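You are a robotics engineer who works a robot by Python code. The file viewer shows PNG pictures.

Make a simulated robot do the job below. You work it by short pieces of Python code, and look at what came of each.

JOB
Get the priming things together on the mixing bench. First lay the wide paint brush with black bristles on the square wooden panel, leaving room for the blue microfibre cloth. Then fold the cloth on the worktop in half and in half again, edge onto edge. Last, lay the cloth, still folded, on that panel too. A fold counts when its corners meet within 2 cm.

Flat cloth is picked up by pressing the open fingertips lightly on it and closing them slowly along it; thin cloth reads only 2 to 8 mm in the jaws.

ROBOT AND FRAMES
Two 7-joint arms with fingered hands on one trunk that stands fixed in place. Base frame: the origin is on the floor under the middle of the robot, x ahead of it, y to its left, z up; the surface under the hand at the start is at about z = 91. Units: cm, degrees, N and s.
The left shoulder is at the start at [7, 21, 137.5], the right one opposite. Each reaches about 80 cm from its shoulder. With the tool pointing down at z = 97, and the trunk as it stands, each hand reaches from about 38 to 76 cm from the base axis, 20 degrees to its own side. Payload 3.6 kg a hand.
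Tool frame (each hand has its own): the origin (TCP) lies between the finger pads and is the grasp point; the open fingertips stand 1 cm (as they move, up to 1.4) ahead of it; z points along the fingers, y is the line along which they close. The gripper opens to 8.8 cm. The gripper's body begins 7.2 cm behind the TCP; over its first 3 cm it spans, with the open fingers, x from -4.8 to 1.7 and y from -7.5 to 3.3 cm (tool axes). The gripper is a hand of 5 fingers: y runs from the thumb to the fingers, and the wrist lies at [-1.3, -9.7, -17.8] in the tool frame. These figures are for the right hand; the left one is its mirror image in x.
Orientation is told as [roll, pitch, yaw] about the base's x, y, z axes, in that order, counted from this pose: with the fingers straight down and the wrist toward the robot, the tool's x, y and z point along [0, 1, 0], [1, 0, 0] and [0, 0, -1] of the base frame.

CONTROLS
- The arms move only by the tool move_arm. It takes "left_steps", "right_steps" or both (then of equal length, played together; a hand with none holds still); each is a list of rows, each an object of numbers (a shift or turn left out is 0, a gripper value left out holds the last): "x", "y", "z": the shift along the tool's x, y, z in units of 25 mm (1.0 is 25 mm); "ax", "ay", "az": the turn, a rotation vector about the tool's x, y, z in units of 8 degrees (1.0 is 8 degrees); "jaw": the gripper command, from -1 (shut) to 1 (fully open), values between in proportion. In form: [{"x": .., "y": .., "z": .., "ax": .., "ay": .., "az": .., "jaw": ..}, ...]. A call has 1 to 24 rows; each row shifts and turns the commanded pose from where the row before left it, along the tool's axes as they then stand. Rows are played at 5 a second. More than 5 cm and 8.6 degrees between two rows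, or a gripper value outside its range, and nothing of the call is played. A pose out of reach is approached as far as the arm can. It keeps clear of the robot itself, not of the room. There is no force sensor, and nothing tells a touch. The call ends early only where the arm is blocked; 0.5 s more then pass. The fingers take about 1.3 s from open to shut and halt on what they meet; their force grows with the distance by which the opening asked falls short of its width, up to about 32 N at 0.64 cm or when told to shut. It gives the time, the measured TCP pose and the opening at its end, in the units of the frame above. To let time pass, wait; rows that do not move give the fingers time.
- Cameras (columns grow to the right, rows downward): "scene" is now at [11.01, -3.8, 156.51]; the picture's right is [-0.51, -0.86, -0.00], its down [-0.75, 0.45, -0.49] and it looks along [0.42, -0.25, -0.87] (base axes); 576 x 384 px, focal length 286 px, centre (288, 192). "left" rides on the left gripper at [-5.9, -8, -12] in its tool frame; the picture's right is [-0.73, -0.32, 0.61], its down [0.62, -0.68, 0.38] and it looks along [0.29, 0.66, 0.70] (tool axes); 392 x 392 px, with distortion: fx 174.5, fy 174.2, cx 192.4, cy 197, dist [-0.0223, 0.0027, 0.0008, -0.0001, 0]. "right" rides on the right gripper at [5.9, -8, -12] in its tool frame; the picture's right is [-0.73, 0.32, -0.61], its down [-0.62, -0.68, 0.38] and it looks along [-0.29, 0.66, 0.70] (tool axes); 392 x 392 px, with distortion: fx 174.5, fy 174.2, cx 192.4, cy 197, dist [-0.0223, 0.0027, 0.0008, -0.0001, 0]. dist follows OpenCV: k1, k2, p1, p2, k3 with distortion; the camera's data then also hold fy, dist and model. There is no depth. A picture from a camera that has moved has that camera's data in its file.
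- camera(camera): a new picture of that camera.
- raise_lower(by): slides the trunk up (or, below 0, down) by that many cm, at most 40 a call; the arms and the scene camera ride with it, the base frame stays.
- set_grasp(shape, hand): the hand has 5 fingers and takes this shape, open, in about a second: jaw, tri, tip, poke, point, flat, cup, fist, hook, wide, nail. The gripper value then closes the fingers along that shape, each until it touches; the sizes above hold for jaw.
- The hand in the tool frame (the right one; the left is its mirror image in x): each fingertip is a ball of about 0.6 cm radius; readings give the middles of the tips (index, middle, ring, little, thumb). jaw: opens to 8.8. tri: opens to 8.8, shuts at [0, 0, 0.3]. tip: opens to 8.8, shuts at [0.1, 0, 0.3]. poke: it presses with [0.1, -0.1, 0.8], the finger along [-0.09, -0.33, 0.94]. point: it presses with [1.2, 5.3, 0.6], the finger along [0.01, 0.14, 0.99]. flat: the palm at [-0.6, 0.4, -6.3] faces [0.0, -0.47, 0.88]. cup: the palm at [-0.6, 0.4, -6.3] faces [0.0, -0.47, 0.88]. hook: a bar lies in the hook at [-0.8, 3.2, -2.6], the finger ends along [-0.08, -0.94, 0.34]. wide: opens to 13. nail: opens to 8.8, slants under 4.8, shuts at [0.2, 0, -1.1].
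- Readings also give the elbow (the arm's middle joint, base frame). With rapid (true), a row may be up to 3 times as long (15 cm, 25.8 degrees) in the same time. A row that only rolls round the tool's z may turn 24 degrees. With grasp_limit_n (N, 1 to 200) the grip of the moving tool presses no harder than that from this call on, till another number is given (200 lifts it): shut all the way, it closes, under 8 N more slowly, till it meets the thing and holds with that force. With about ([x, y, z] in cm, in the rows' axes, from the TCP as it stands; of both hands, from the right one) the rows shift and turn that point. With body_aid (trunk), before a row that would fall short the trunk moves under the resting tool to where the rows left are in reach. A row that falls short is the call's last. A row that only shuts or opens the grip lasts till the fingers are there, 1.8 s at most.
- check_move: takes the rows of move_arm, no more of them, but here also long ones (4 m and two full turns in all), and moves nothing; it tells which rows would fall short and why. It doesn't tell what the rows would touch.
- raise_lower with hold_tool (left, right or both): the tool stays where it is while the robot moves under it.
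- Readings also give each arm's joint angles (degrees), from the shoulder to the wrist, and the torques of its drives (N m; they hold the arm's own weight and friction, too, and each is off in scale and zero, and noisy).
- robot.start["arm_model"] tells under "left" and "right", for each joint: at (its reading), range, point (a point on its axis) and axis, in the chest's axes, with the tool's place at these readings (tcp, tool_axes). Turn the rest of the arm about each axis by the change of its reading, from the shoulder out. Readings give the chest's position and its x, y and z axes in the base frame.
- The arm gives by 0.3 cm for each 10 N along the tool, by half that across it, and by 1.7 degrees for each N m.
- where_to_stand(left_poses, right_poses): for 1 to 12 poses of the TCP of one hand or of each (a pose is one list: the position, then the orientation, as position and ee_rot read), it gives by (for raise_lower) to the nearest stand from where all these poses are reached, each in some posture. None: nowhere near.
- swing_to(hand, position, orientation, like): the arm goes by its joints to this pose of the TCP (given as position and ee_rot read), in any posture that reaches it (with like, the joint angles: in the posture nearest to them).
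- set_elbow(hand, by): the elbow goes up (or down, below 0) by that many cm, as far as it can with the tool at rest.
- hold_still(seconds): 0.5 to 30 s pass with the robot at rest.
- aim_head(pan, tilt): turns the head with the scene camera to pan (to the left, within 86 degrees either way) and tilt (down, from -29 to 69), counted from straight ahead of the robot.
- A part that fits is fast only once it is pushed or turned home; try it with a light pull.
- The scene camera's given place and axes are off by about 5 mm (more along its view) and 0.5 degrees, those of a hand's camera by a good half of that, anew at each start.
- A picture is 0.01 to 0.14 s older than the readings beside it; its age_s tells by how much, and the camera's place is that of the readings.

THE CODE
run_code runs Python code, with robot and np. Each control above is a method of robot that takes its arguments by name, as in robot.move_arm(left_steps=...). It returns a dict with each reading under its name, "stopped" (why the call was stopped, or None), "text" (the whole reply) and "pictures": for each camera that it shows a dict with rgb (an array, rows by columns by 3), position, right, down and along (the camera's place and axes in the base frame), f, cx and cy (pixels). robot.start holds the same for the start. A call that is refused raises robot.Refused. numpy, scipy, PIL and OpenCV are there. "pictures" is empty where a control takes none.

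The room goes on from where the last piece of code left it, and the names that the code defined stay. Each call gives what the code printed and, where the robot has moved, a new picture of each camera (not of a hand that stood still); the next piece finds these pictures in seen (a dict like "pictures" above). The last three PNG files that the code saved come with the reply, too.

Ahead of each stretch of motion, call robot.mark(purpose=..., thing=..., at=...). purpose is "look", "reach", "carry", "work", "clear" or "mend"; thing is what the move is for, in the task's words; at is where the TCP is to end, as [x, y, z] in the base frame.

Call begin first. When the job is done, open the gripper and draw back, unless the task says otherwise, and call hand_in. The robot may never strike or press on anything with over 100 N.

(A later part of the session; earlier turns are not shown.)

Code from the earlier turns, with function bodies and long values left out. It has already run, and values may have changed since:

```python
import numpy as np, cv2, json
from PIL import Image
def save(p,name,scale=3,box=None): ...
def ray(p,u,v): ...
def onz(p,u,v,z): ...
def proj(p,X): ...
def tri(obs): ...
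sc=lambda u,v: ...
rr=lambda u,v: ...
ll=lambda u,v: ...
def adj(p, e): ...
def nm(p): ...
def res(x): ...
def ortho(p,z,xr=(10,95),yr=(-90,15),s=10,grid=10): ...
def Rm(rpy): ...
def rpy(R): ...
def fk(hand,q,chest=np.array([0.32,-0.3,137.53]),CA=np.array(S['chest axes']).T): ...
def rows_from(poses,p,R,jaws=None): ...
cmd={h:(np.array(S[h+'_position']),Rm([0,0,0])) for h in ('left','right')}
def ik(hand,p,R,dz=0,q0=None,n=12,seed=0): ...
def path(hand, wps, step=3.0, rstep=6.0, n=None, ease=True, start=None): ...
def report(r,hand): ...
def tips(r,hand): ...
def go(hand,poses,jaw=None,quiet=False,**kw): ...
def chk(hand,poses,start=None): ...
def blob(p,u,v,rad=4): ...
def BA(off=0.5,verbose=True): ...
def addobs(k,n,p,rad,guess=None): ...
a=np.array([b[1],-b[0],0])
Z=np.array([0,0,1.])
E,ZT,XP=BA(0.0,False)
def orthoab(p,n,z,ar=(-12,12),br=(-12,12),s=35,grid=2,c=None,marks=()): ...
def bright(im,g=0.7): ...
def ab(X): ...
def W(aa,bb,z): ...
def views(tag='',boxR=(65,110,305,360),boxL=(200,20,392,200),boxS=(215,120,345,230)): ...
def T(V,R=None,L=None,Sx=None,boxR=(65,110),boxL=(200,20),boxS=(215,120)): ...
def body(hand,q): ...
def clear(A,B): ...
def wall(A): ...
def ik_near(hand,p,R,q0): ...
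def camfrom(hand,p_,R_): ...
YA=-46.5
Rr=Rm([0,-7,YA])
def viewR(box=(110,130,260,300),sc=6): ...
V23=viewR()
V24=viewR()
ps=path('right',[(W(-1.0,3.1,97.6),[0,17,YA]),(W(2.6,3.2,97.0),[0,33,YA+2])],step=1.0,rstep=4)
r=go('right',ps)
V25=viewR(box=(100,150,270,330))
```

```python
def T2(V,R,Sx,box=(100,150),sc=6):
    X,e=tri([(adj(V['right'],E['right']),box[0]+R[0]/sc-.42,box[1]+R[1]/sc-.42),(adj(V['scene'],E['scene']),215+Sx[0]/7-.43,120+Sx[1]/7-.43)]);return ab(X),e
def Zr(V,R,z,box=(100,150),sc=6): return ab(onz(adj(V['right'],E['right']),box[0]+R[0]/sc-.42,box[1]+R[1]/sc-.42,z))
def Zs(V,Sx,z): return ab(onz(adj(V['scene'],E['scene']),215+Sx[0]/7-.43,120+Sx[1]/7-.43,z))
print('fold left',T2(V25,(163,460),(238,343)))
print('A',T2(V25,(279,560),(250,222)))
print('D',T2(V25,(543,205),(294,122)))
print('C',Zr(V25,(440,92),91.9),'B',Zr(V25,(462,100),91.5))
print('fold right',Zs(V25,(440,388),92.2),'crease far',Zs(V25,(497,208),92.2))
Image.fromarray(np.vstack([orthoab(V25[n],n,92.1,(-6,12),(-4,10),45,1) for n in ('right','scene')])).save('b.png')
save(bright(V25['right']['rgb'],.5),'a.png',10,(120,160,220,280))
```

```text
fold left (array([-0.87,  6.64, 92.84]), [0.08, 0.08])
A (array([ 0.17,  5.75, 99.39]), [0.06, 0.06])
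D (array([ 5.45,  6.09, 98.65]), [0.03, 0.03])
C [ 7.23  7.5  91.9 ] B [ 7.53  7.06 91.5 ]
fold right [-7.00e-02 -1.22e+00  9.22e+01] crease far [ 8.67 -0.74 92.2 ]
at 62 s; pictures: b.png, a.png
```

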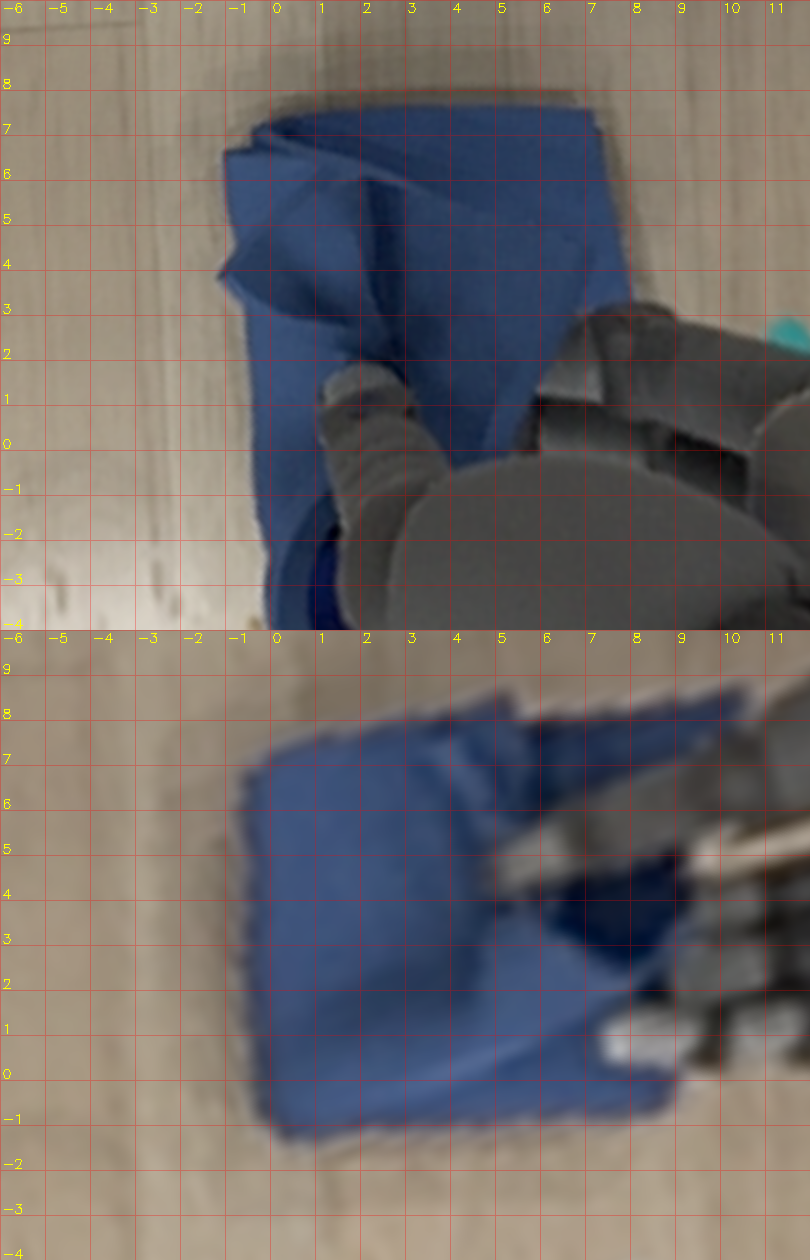

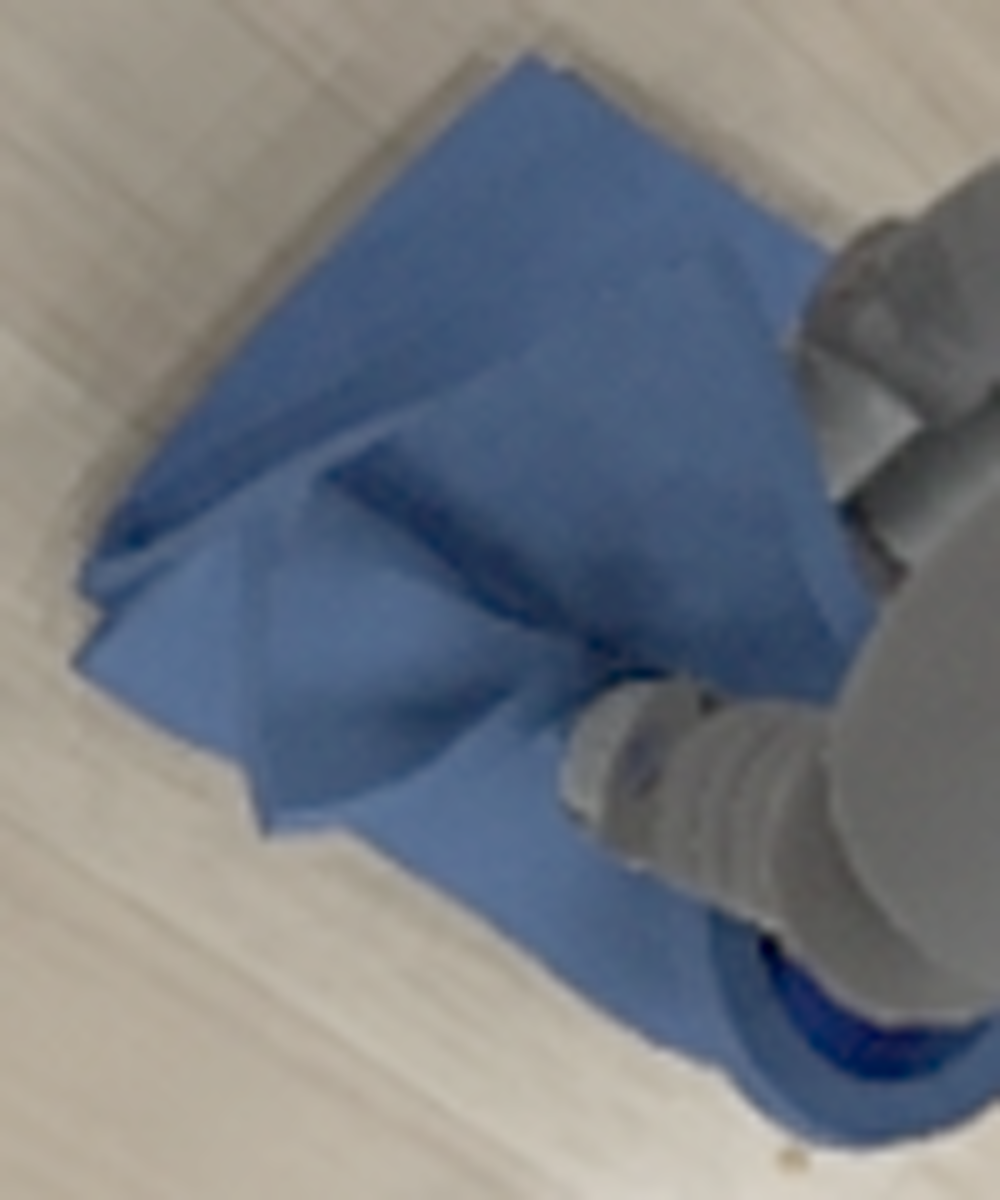

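```python
ps=path('right',[(W(4.2,3.5,96.3),[0,41,YA+6]),(W(5.0,3.75,95.2),[0,46,YA+9])],step=0.7,rstep=4)
r=go('right',ps)
print(ab(tips(r,'right')))
V26=viewR(box=(100,150,270,330))
Image.fromarray(np.vstack([orthoab(V26[n],n,92.1,(-6,12),(-4,10),45,1) for n in ('right','scene')])).save('b.png')
```

```text
t 64.1 stopped None
  position [54.27, -23.27, 95.23]
  ee_rot [0.1, 46.1, -37.4]
  opening 0.83
  fingertips [[0.54, 0.99, 0.17], [-1.04, 1.09, 0.08], [-2.32, 0.77, 0.15], [-3.62, 0.77, -1.02], [-0.05, -0.56, 0.09]]
  joint angles [74.0, 31.6, -108.9, 52.7, 104.2, -64.8, 55.4]
  joint torques [19.41, 0.34, 3.12, -1.0, 0.03, -0.09, -0.09]
  elbow [33.23, -34.85, 129.08]
  cmd [ 54.23 -23.53  95.2 ] [  0.   46.  -37.5] chest [0.41, -0.22, 137.43]
[[ 5.29  4.59 94.4 ]
 [ 5.71  3.06 94.39]
 [ 5.69  1.75 94.57]
 [ 6.76  0.63 95.38]
 [ 4.4   3.82 95.57]]
at 64 s; pictures: scene, right, a.png, c.png, b.png
```

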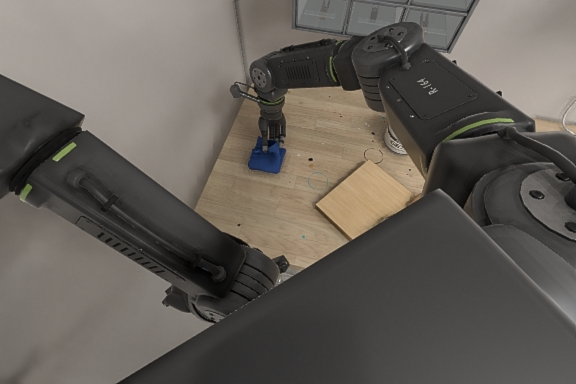

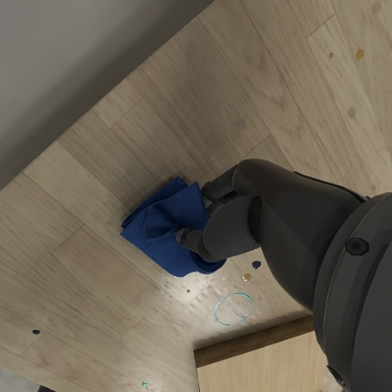

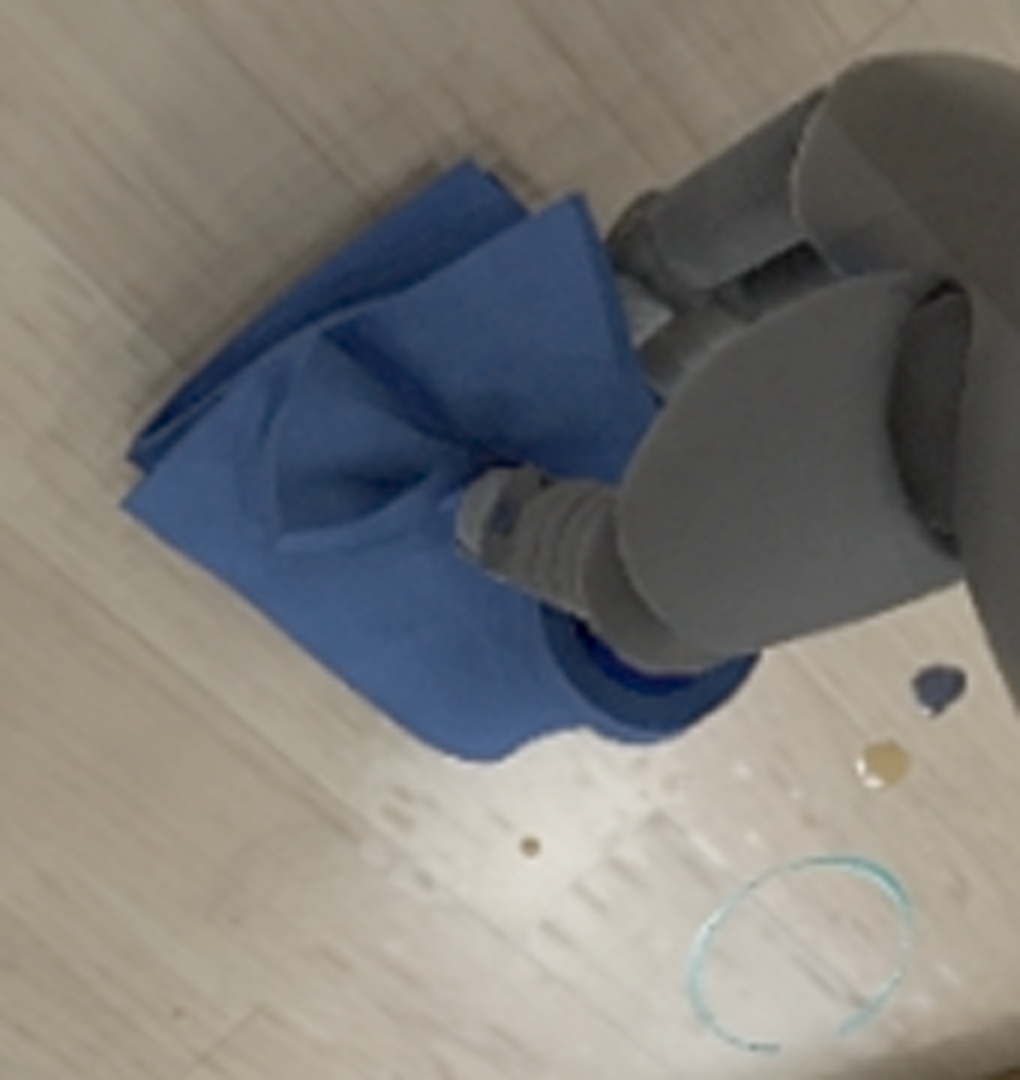

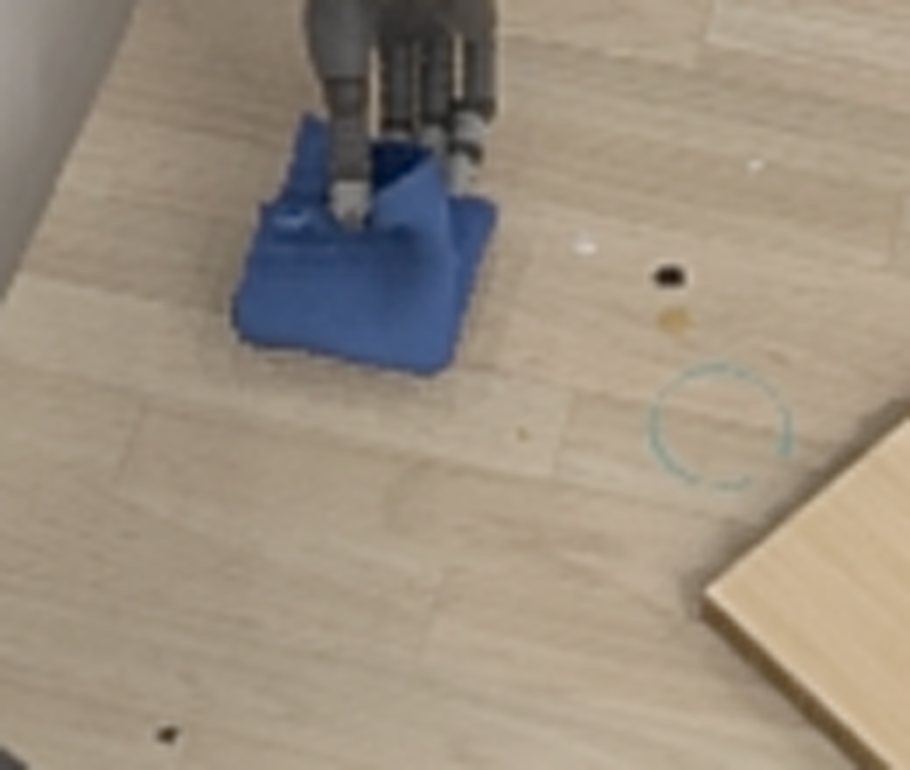

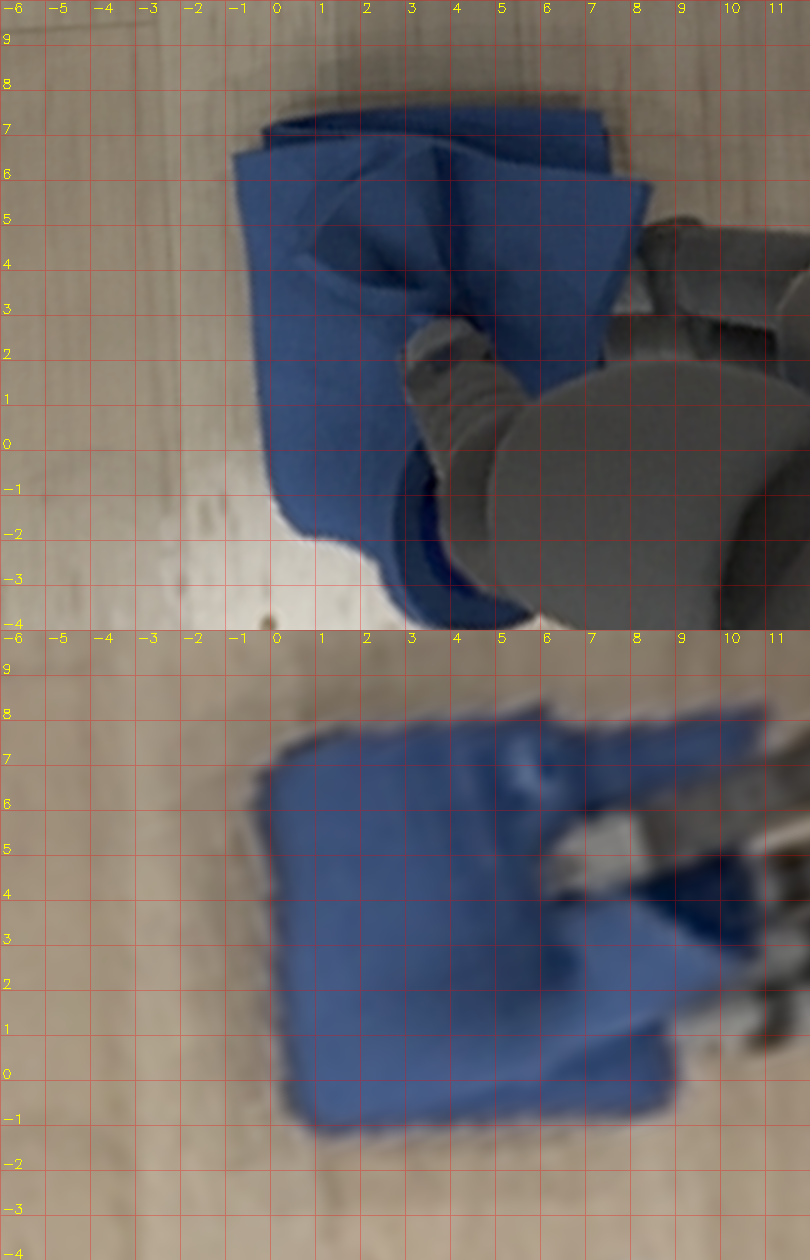

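```python
print('fold left',T2(V26,(121,503),(238,335)))
print('A',T2(V26,(277,547),(264,206)))
print('D',T2(V26,(582,194),(307,116)))
print('C',Zr(V26,(470,159),91.9),'B',Zr(V26,(494,175),91.5))
print('fold right',T2(V26,(490,762),(442,372)),'crease far',Zs(V26,(497,208),92.2))
print('tube tip',T2(V26,(745,690),(432,150)),T2(V26,(560,690),(385,192)))
```

```text
fold left (array([-0.47,  6.72, 92.81]), [0.0, 0.0])
A (array([ 2.47,  6.16, 97.38]), [0.1, 0.1])
D (array([ 8.15,  6.79, 95.74]), [0.03, 0.03])
C [ 7.35  7.46 91.9 ] B [ 7.52  6.93 91.5 ]
fold right (array([ 0.6 , -1.29, 92.55]), [0.23, 0.23]) crease far [ 8.67 -0.73 92.2 ]
tube tip (array([ 5.89,  0.96, 98.35]), [0.09, 0.09]) (array([ 4.01,  2.19, 97.7 ]), [0.11, 0.11])
at 64 s; pictures: none, as the robot has not moved
```

```python
robot.mark(purpose='clear',thing='blue microfibre cloth',at=[float(v) for v in W(11.5,3.9,97.5)])
p0,Rr=cmd['right']
ps=[(p0+Z*.05,Rr),(p0+Z*.15,Rr),(p0+Z*.2+a*.1,Rr)]
r=go('right',ps,jaw=[-0.75,-0.6,-0.45])
print(ab(tips(r,'right')))
V27=viewR(box=(100,150,270,330))
Image.fromarray(np.vstack([orthoab(V27[n],n,92.3,(-6,12),(-4,10),45,1) for n in ('right','scene')])).save('b.png')
```

```text
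t 65.6 stopped None
  position [54.33, -23.52, 95.37]
  ee_rot [0.0, 46.1, -37.2]
  opening 2.24
  fingertips [[0.53, 1.84, 0.4], [-1.02, 1.8, 0.31], [-2.39, 1.72, 0.08], [-3.54, 1.98, -0.94], [-0.01, -1.74, 0.15]]
  joint angles [74.2, 31.8, -108.8, 52.8, 104.1, -65.0, 55.2]
  joint torques [18.68, 1.1, 3.46, -0.86, 0.1, -0.08, -0.02]
  elbow [33.41, -35.23, 129.23]
  cmd [ 54.29 -23.6   95.4 ] [  0.   46.  -37.5] chest [0.4, -0.23, 137.43]
[[ 5.93  4.54 93.77]
 [ 6.26  3.03 93.86]
 [ 6.63  1.7  94.08]
 [ 7.75  0.75 94.6 ]
 [ 3.77  3.57 96.52]]
at 66 s; pictures: scene, right, a.png, c.png, b.png
```

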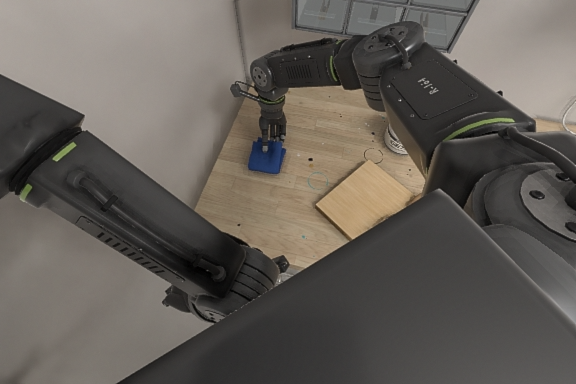

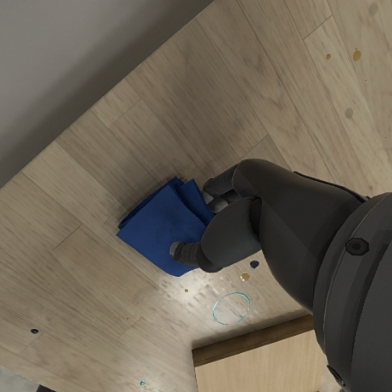

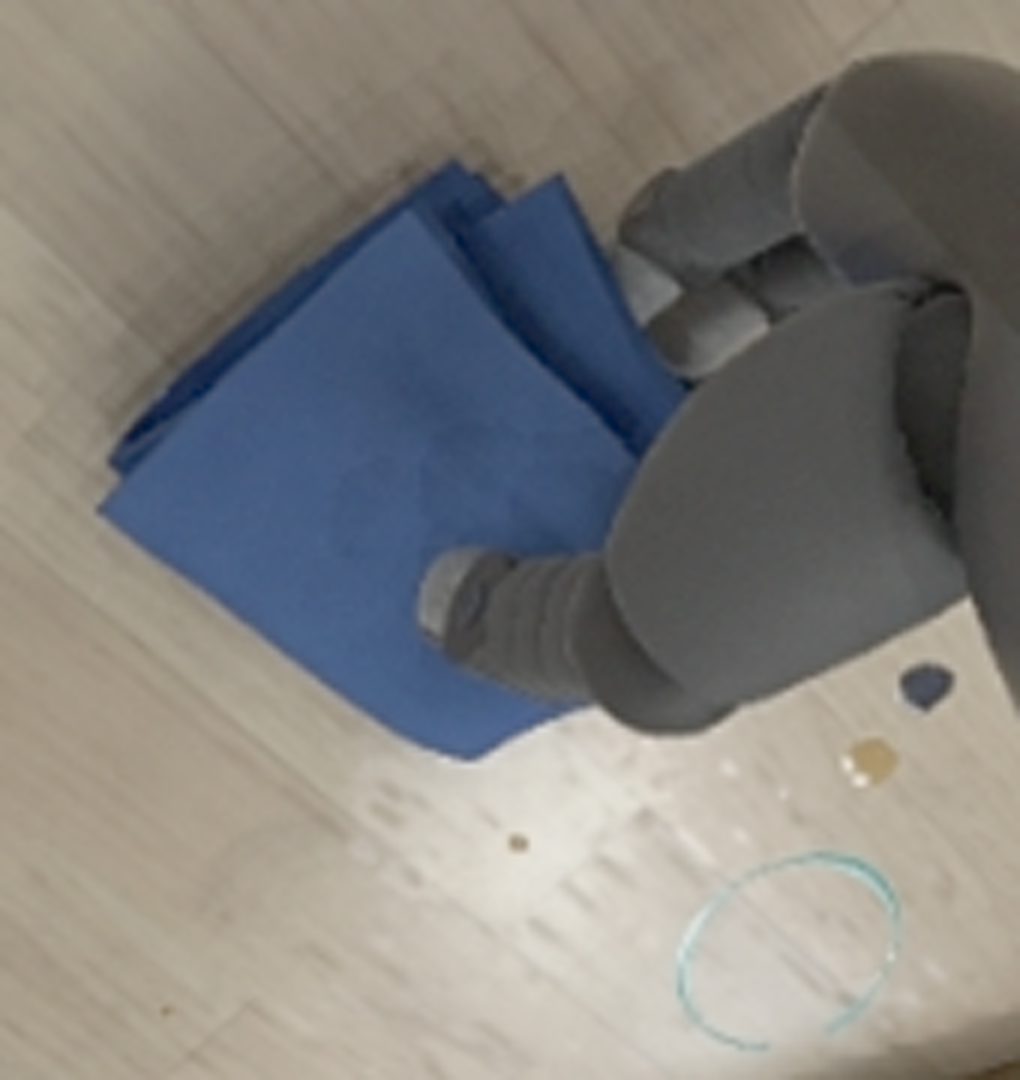

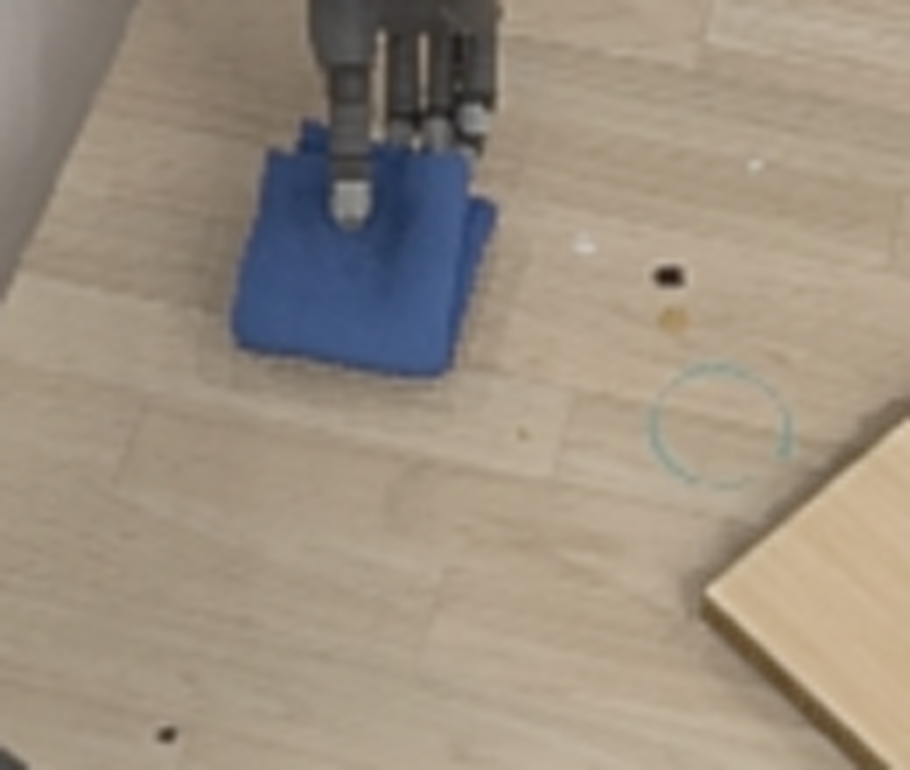

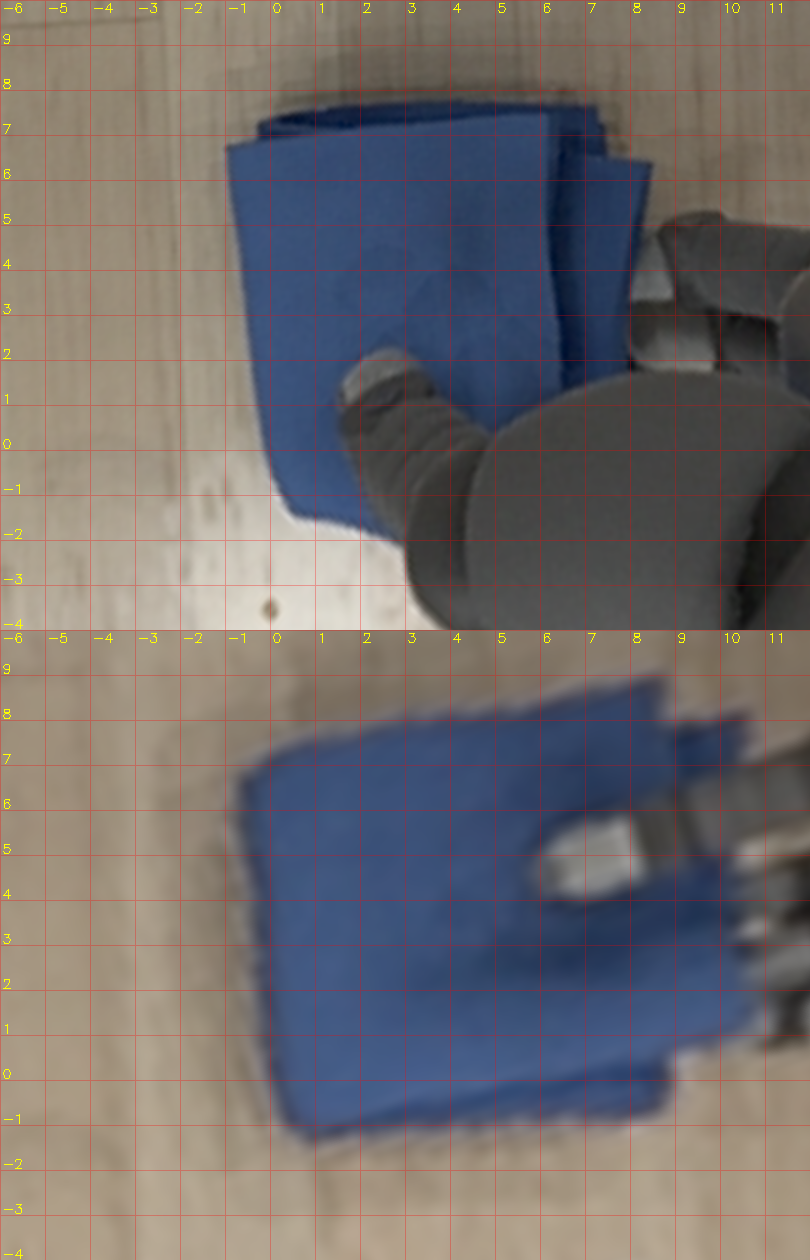

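```python
ps=path('right',[(W(8.6,3.0,95.2),[0,43,YA+8]),(W(10.2,2.7,95.6),[0,37,YA+10]),(W(10.4,2.6,98.8),[0,24,YA+18])],step=0.9,rstep=5)
o=chk('right',ps);print(len(ps))
if o['text'].startswith('every row'):
    r=go('right',ps)
    V28=viewR(box=(60,180,230,360))
    Image.fromarray(np.vstack([orthoab(V28[n],n,92.5,(-6,12),(-4,10),45,1) for n in ('right','scene')])).save('b.png')
```

```text
every row is in reach
right fingertips at the last pose, as now bent (base frame): [[58.4, -28.5, 97.7], [57.7, -29.9, 97.8], [57.1, -31.1, 98.0], [57.1, -32.5, 98.9], [55.3, -27.4, 99.4]]
12
t 68.5 stopped None
  position [56.9, -28.25, 98.72]
  ee_rot [0.2, 24.0, -28.2]
  opening 2.37
  fingertips [[0.53, 1.84, 0.4], [-1.02, 1.8, 0.31], [-2.39, 1.72, 0.08], [-3.54, 1.98, -0.94], [0.01, -1.95, 0.22]]
  joint angles [84.8, 40.9, -118.1, 73.0, 81.5, -52.8, 67.9]
  joint torques [18.65, 0.65, 3.86, -1.07, -0.23, 0.11, -0.09]
  elbow [31.44, -39.17, 134.02]
  cmd [ 56.97 -28.32  98.8 ] [  0.   24.  -28.5] chest [0.51, -0.2, 137.65]
at 68 s; pictures: scene, right, a.png, c.png, b.png
```

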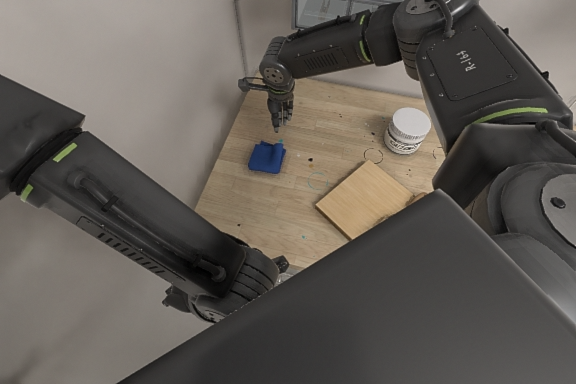

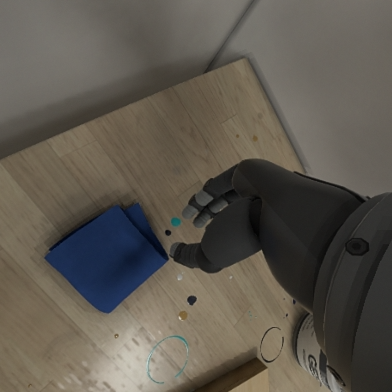

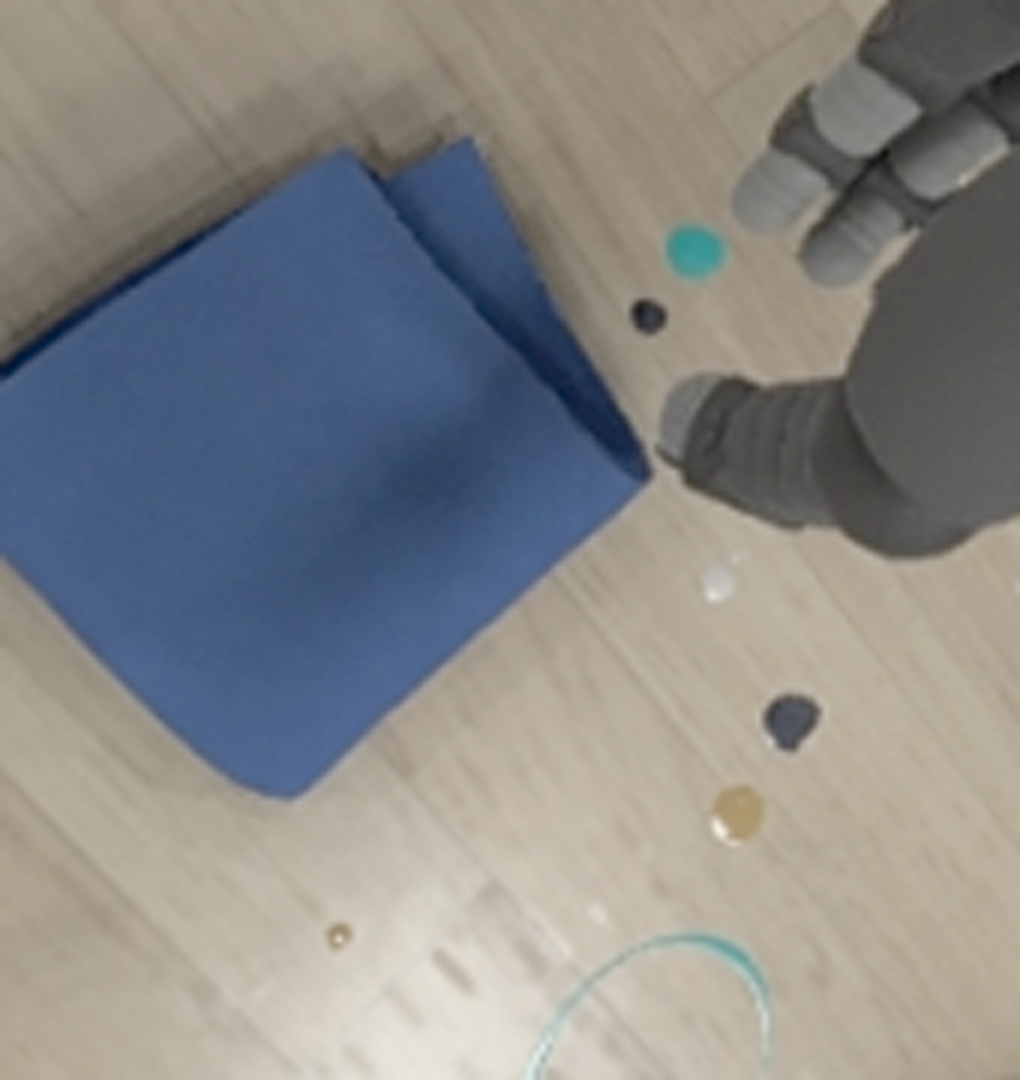

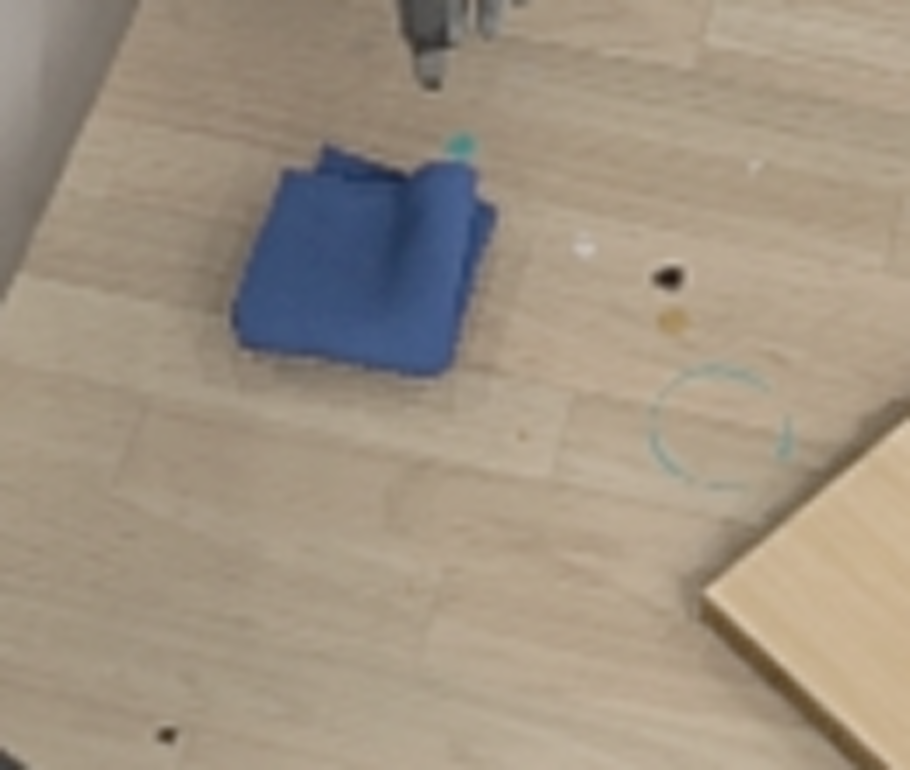

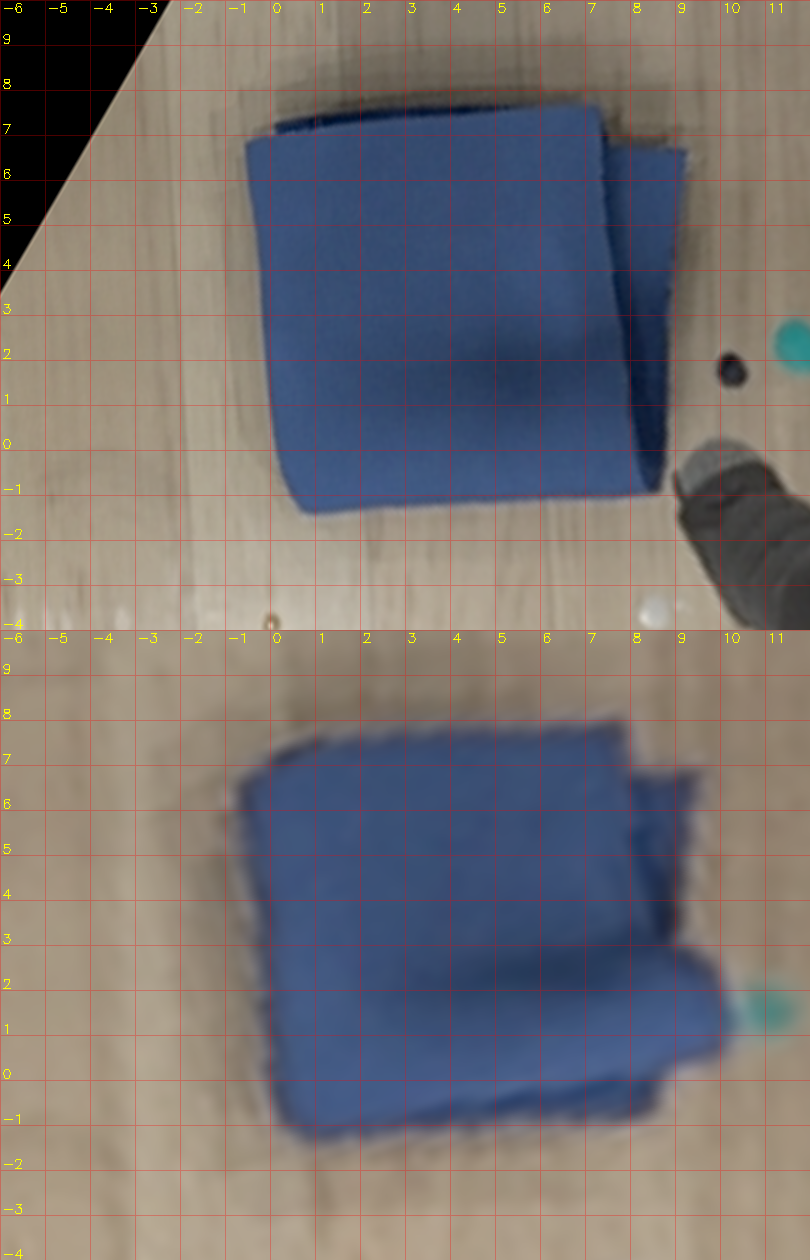

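```python
bx=(60,180)
A_=T2(V28,(346,147),(285,170),bx);D_=T2(V28,(472,136),(327,146),bx)
print('A',A_,'D',D_)
print('tube end',T2(V28,(652,475),(474,170),bx))
print('crease far bottom',Zs(V28,(497,210),92.2))
B_=np.array([7.52,6.93,91.5]);C_=np.array([7.35,7.46,91.9])
for n1,p1 in (('A',A_[0]),('D',D_[0])):
    for n2,p2 in (('B',B_),('C',C_),('D',D_[0])): print(n1,n2,np.linalg.norm(p1-p2).round(2),np.linalg.norm((p1-p2)[:2]).round(2))
save(bright(V28['right']['rgb'],.5),'a.png',8,(40,190,180,320))
```

```text
A (array([ 7.27,  7.64, 93.21]), [0.0, 0.0]) D (array([ 9.25,  6.64, 92.74]), [0.02, 0.02])
tube end (array([8.340e+00, 6.000e-02, 9.481e+01]), [0.03, 0.03])
crease far bottom [ 8.64 -0.75 92.2 ]
A B 1.87 0.75
A C 1.32 0.2
A D 2.27 2.22
D B 2.15 1.75
D C 2.23 2.07
D D 0.0 0.0
at 68 s; pictures: a.png
```

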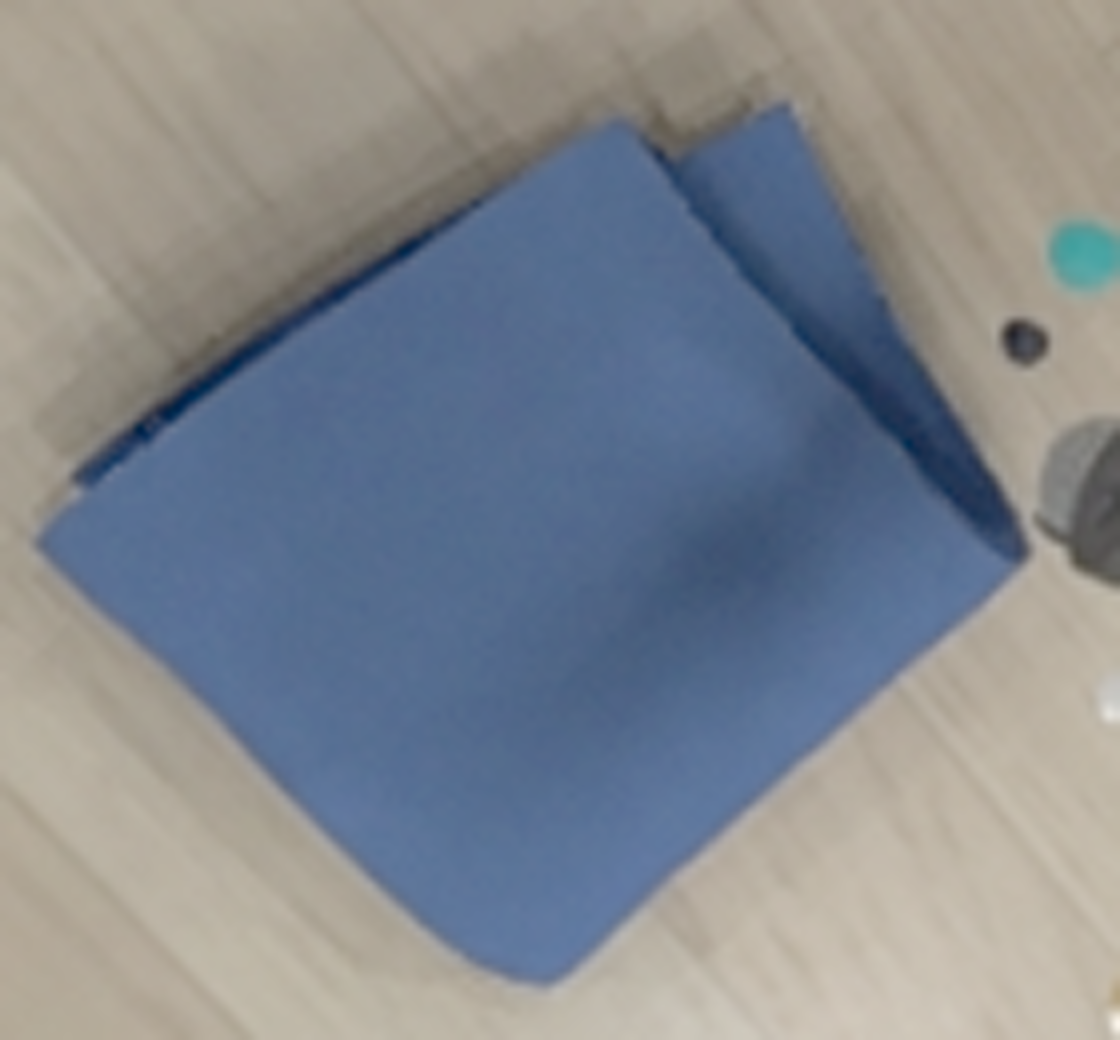

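```python
rr_=robot.hold_still(seconds=4)
V29=viewR(box=(40,180,210,360))
Image.fromarray(np.vstack([orthoab(V29[n],n,92.5,(-6,12),(-4,10),45,1) for n in ('right','scene')])).save('b.png')
```

```text
at 72 s; pictures: scene, a.png, c.png, b.png
```

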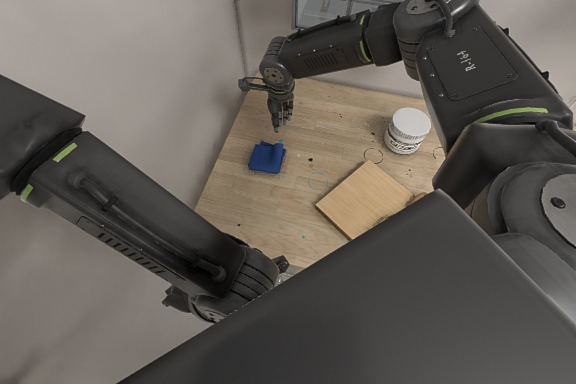

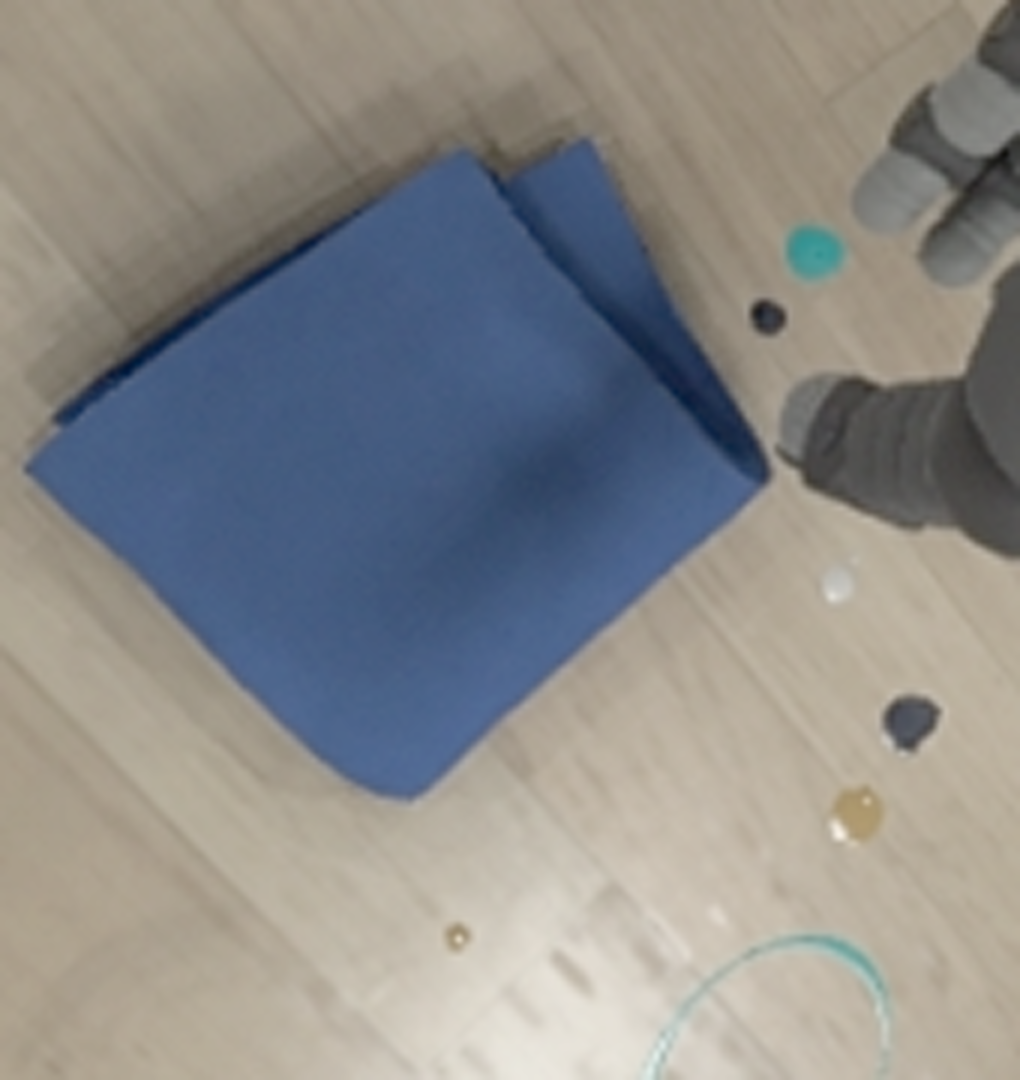

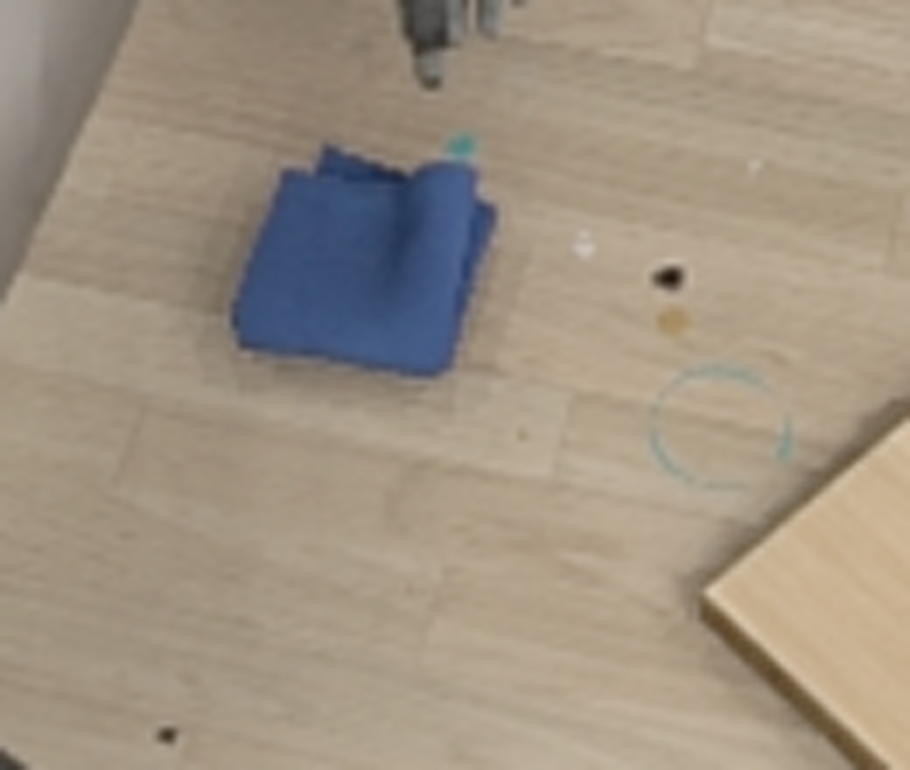

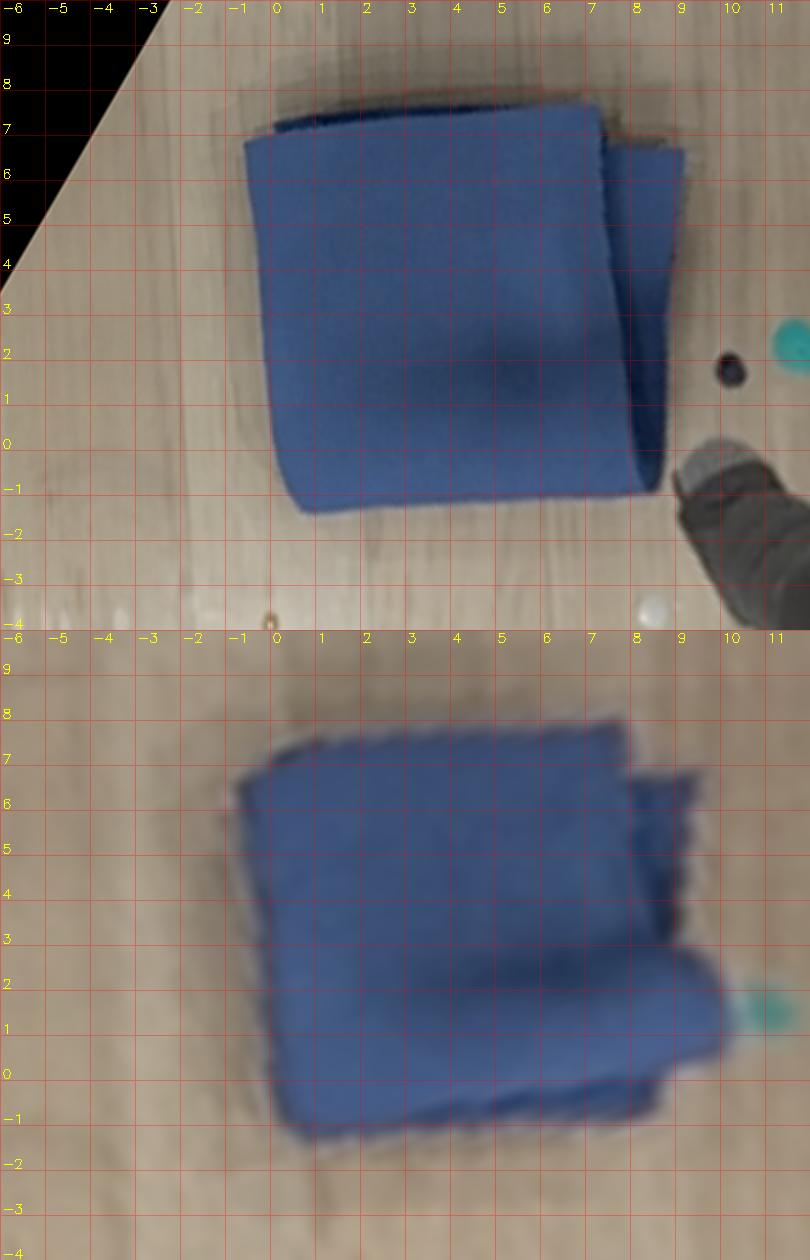

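```python
YA=-46.
ps=path('right',[(W(8.0,5.3,96.6),[0,3,YA+3]),(W(7.6,5.7,94.6),[0,-3,YA]),(W(7.6,5.7,93.3),[0,-3,YA])],step=1.0,rstep=5)
o=chk('right',ps+[(W(10.6,5.7,93.3),Rm([0,-3,YA]))]);print(len(ps))
robot.mark(purpose='mend',thing='blue microfibre cloth',at=[float(v) for v in W(7.6,5.7,93.3)])
if o['text'].startswith('every row'):
    n=len(ps)
    r=go('right',ps,jaw=list(np.linspace(-0.45,0.35,7)[1:])+[None]*(n-6))
    print(ab(tips(r,'right')))
    V30=viewR(box=(90,180,260,360))
    Image.fromarray(np.vstack([orthoab(V30[n],n,92.5,(-4,14),(-4,10),45,1) for n in ('right','scene')])).save('b.png')
```

```text
every row is in reach
right fingertips at the last pose, as now bent (base frame): [[60.9, -27.3, 93.0], [59.8, -28.3, 93.1], [58.8, -29.3, 93.3], [58.0, -30.2, 94.4], [58.0, -25.0, 93.0]]
11
t 75.1 stopped None
  position [57.31, -23.98, 93.37]
  ee_rot [0.1, -2.5, -45.7]
  opening 6.01
  fingertips [[0.51, 3.54, 0.48], [-0.99, 3.67, 0.3], [-2.41, 3.49, 0.01], [-3.6, 3.64, -1.03], [-0.03, -3.6, 0.18]]
  joint angles [79.3, 28.2, -126.6, 79.7, 42.8, -64.8, 127.3]
  joint torques [16.58, 0.42, 3.2, -0.48, -0.43, -0.23, -0.07]
  elbow [34.15, -33.65, 130.56]
  cmd [ 57.41 -24.17  93.3 ] [ -0.  -3. -46.] chest [0.4, -0.13, 137.6]
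[[10.92  6.41 93.05]
 [11.11  4.92 93.23]
 [10.98  3.49 93.51]
 [11.14  2.3  94.55]
 [ 3.81  5.56 93.03]]
at 75 s; pictures: scene, right, a.png, c.png, b.png
```

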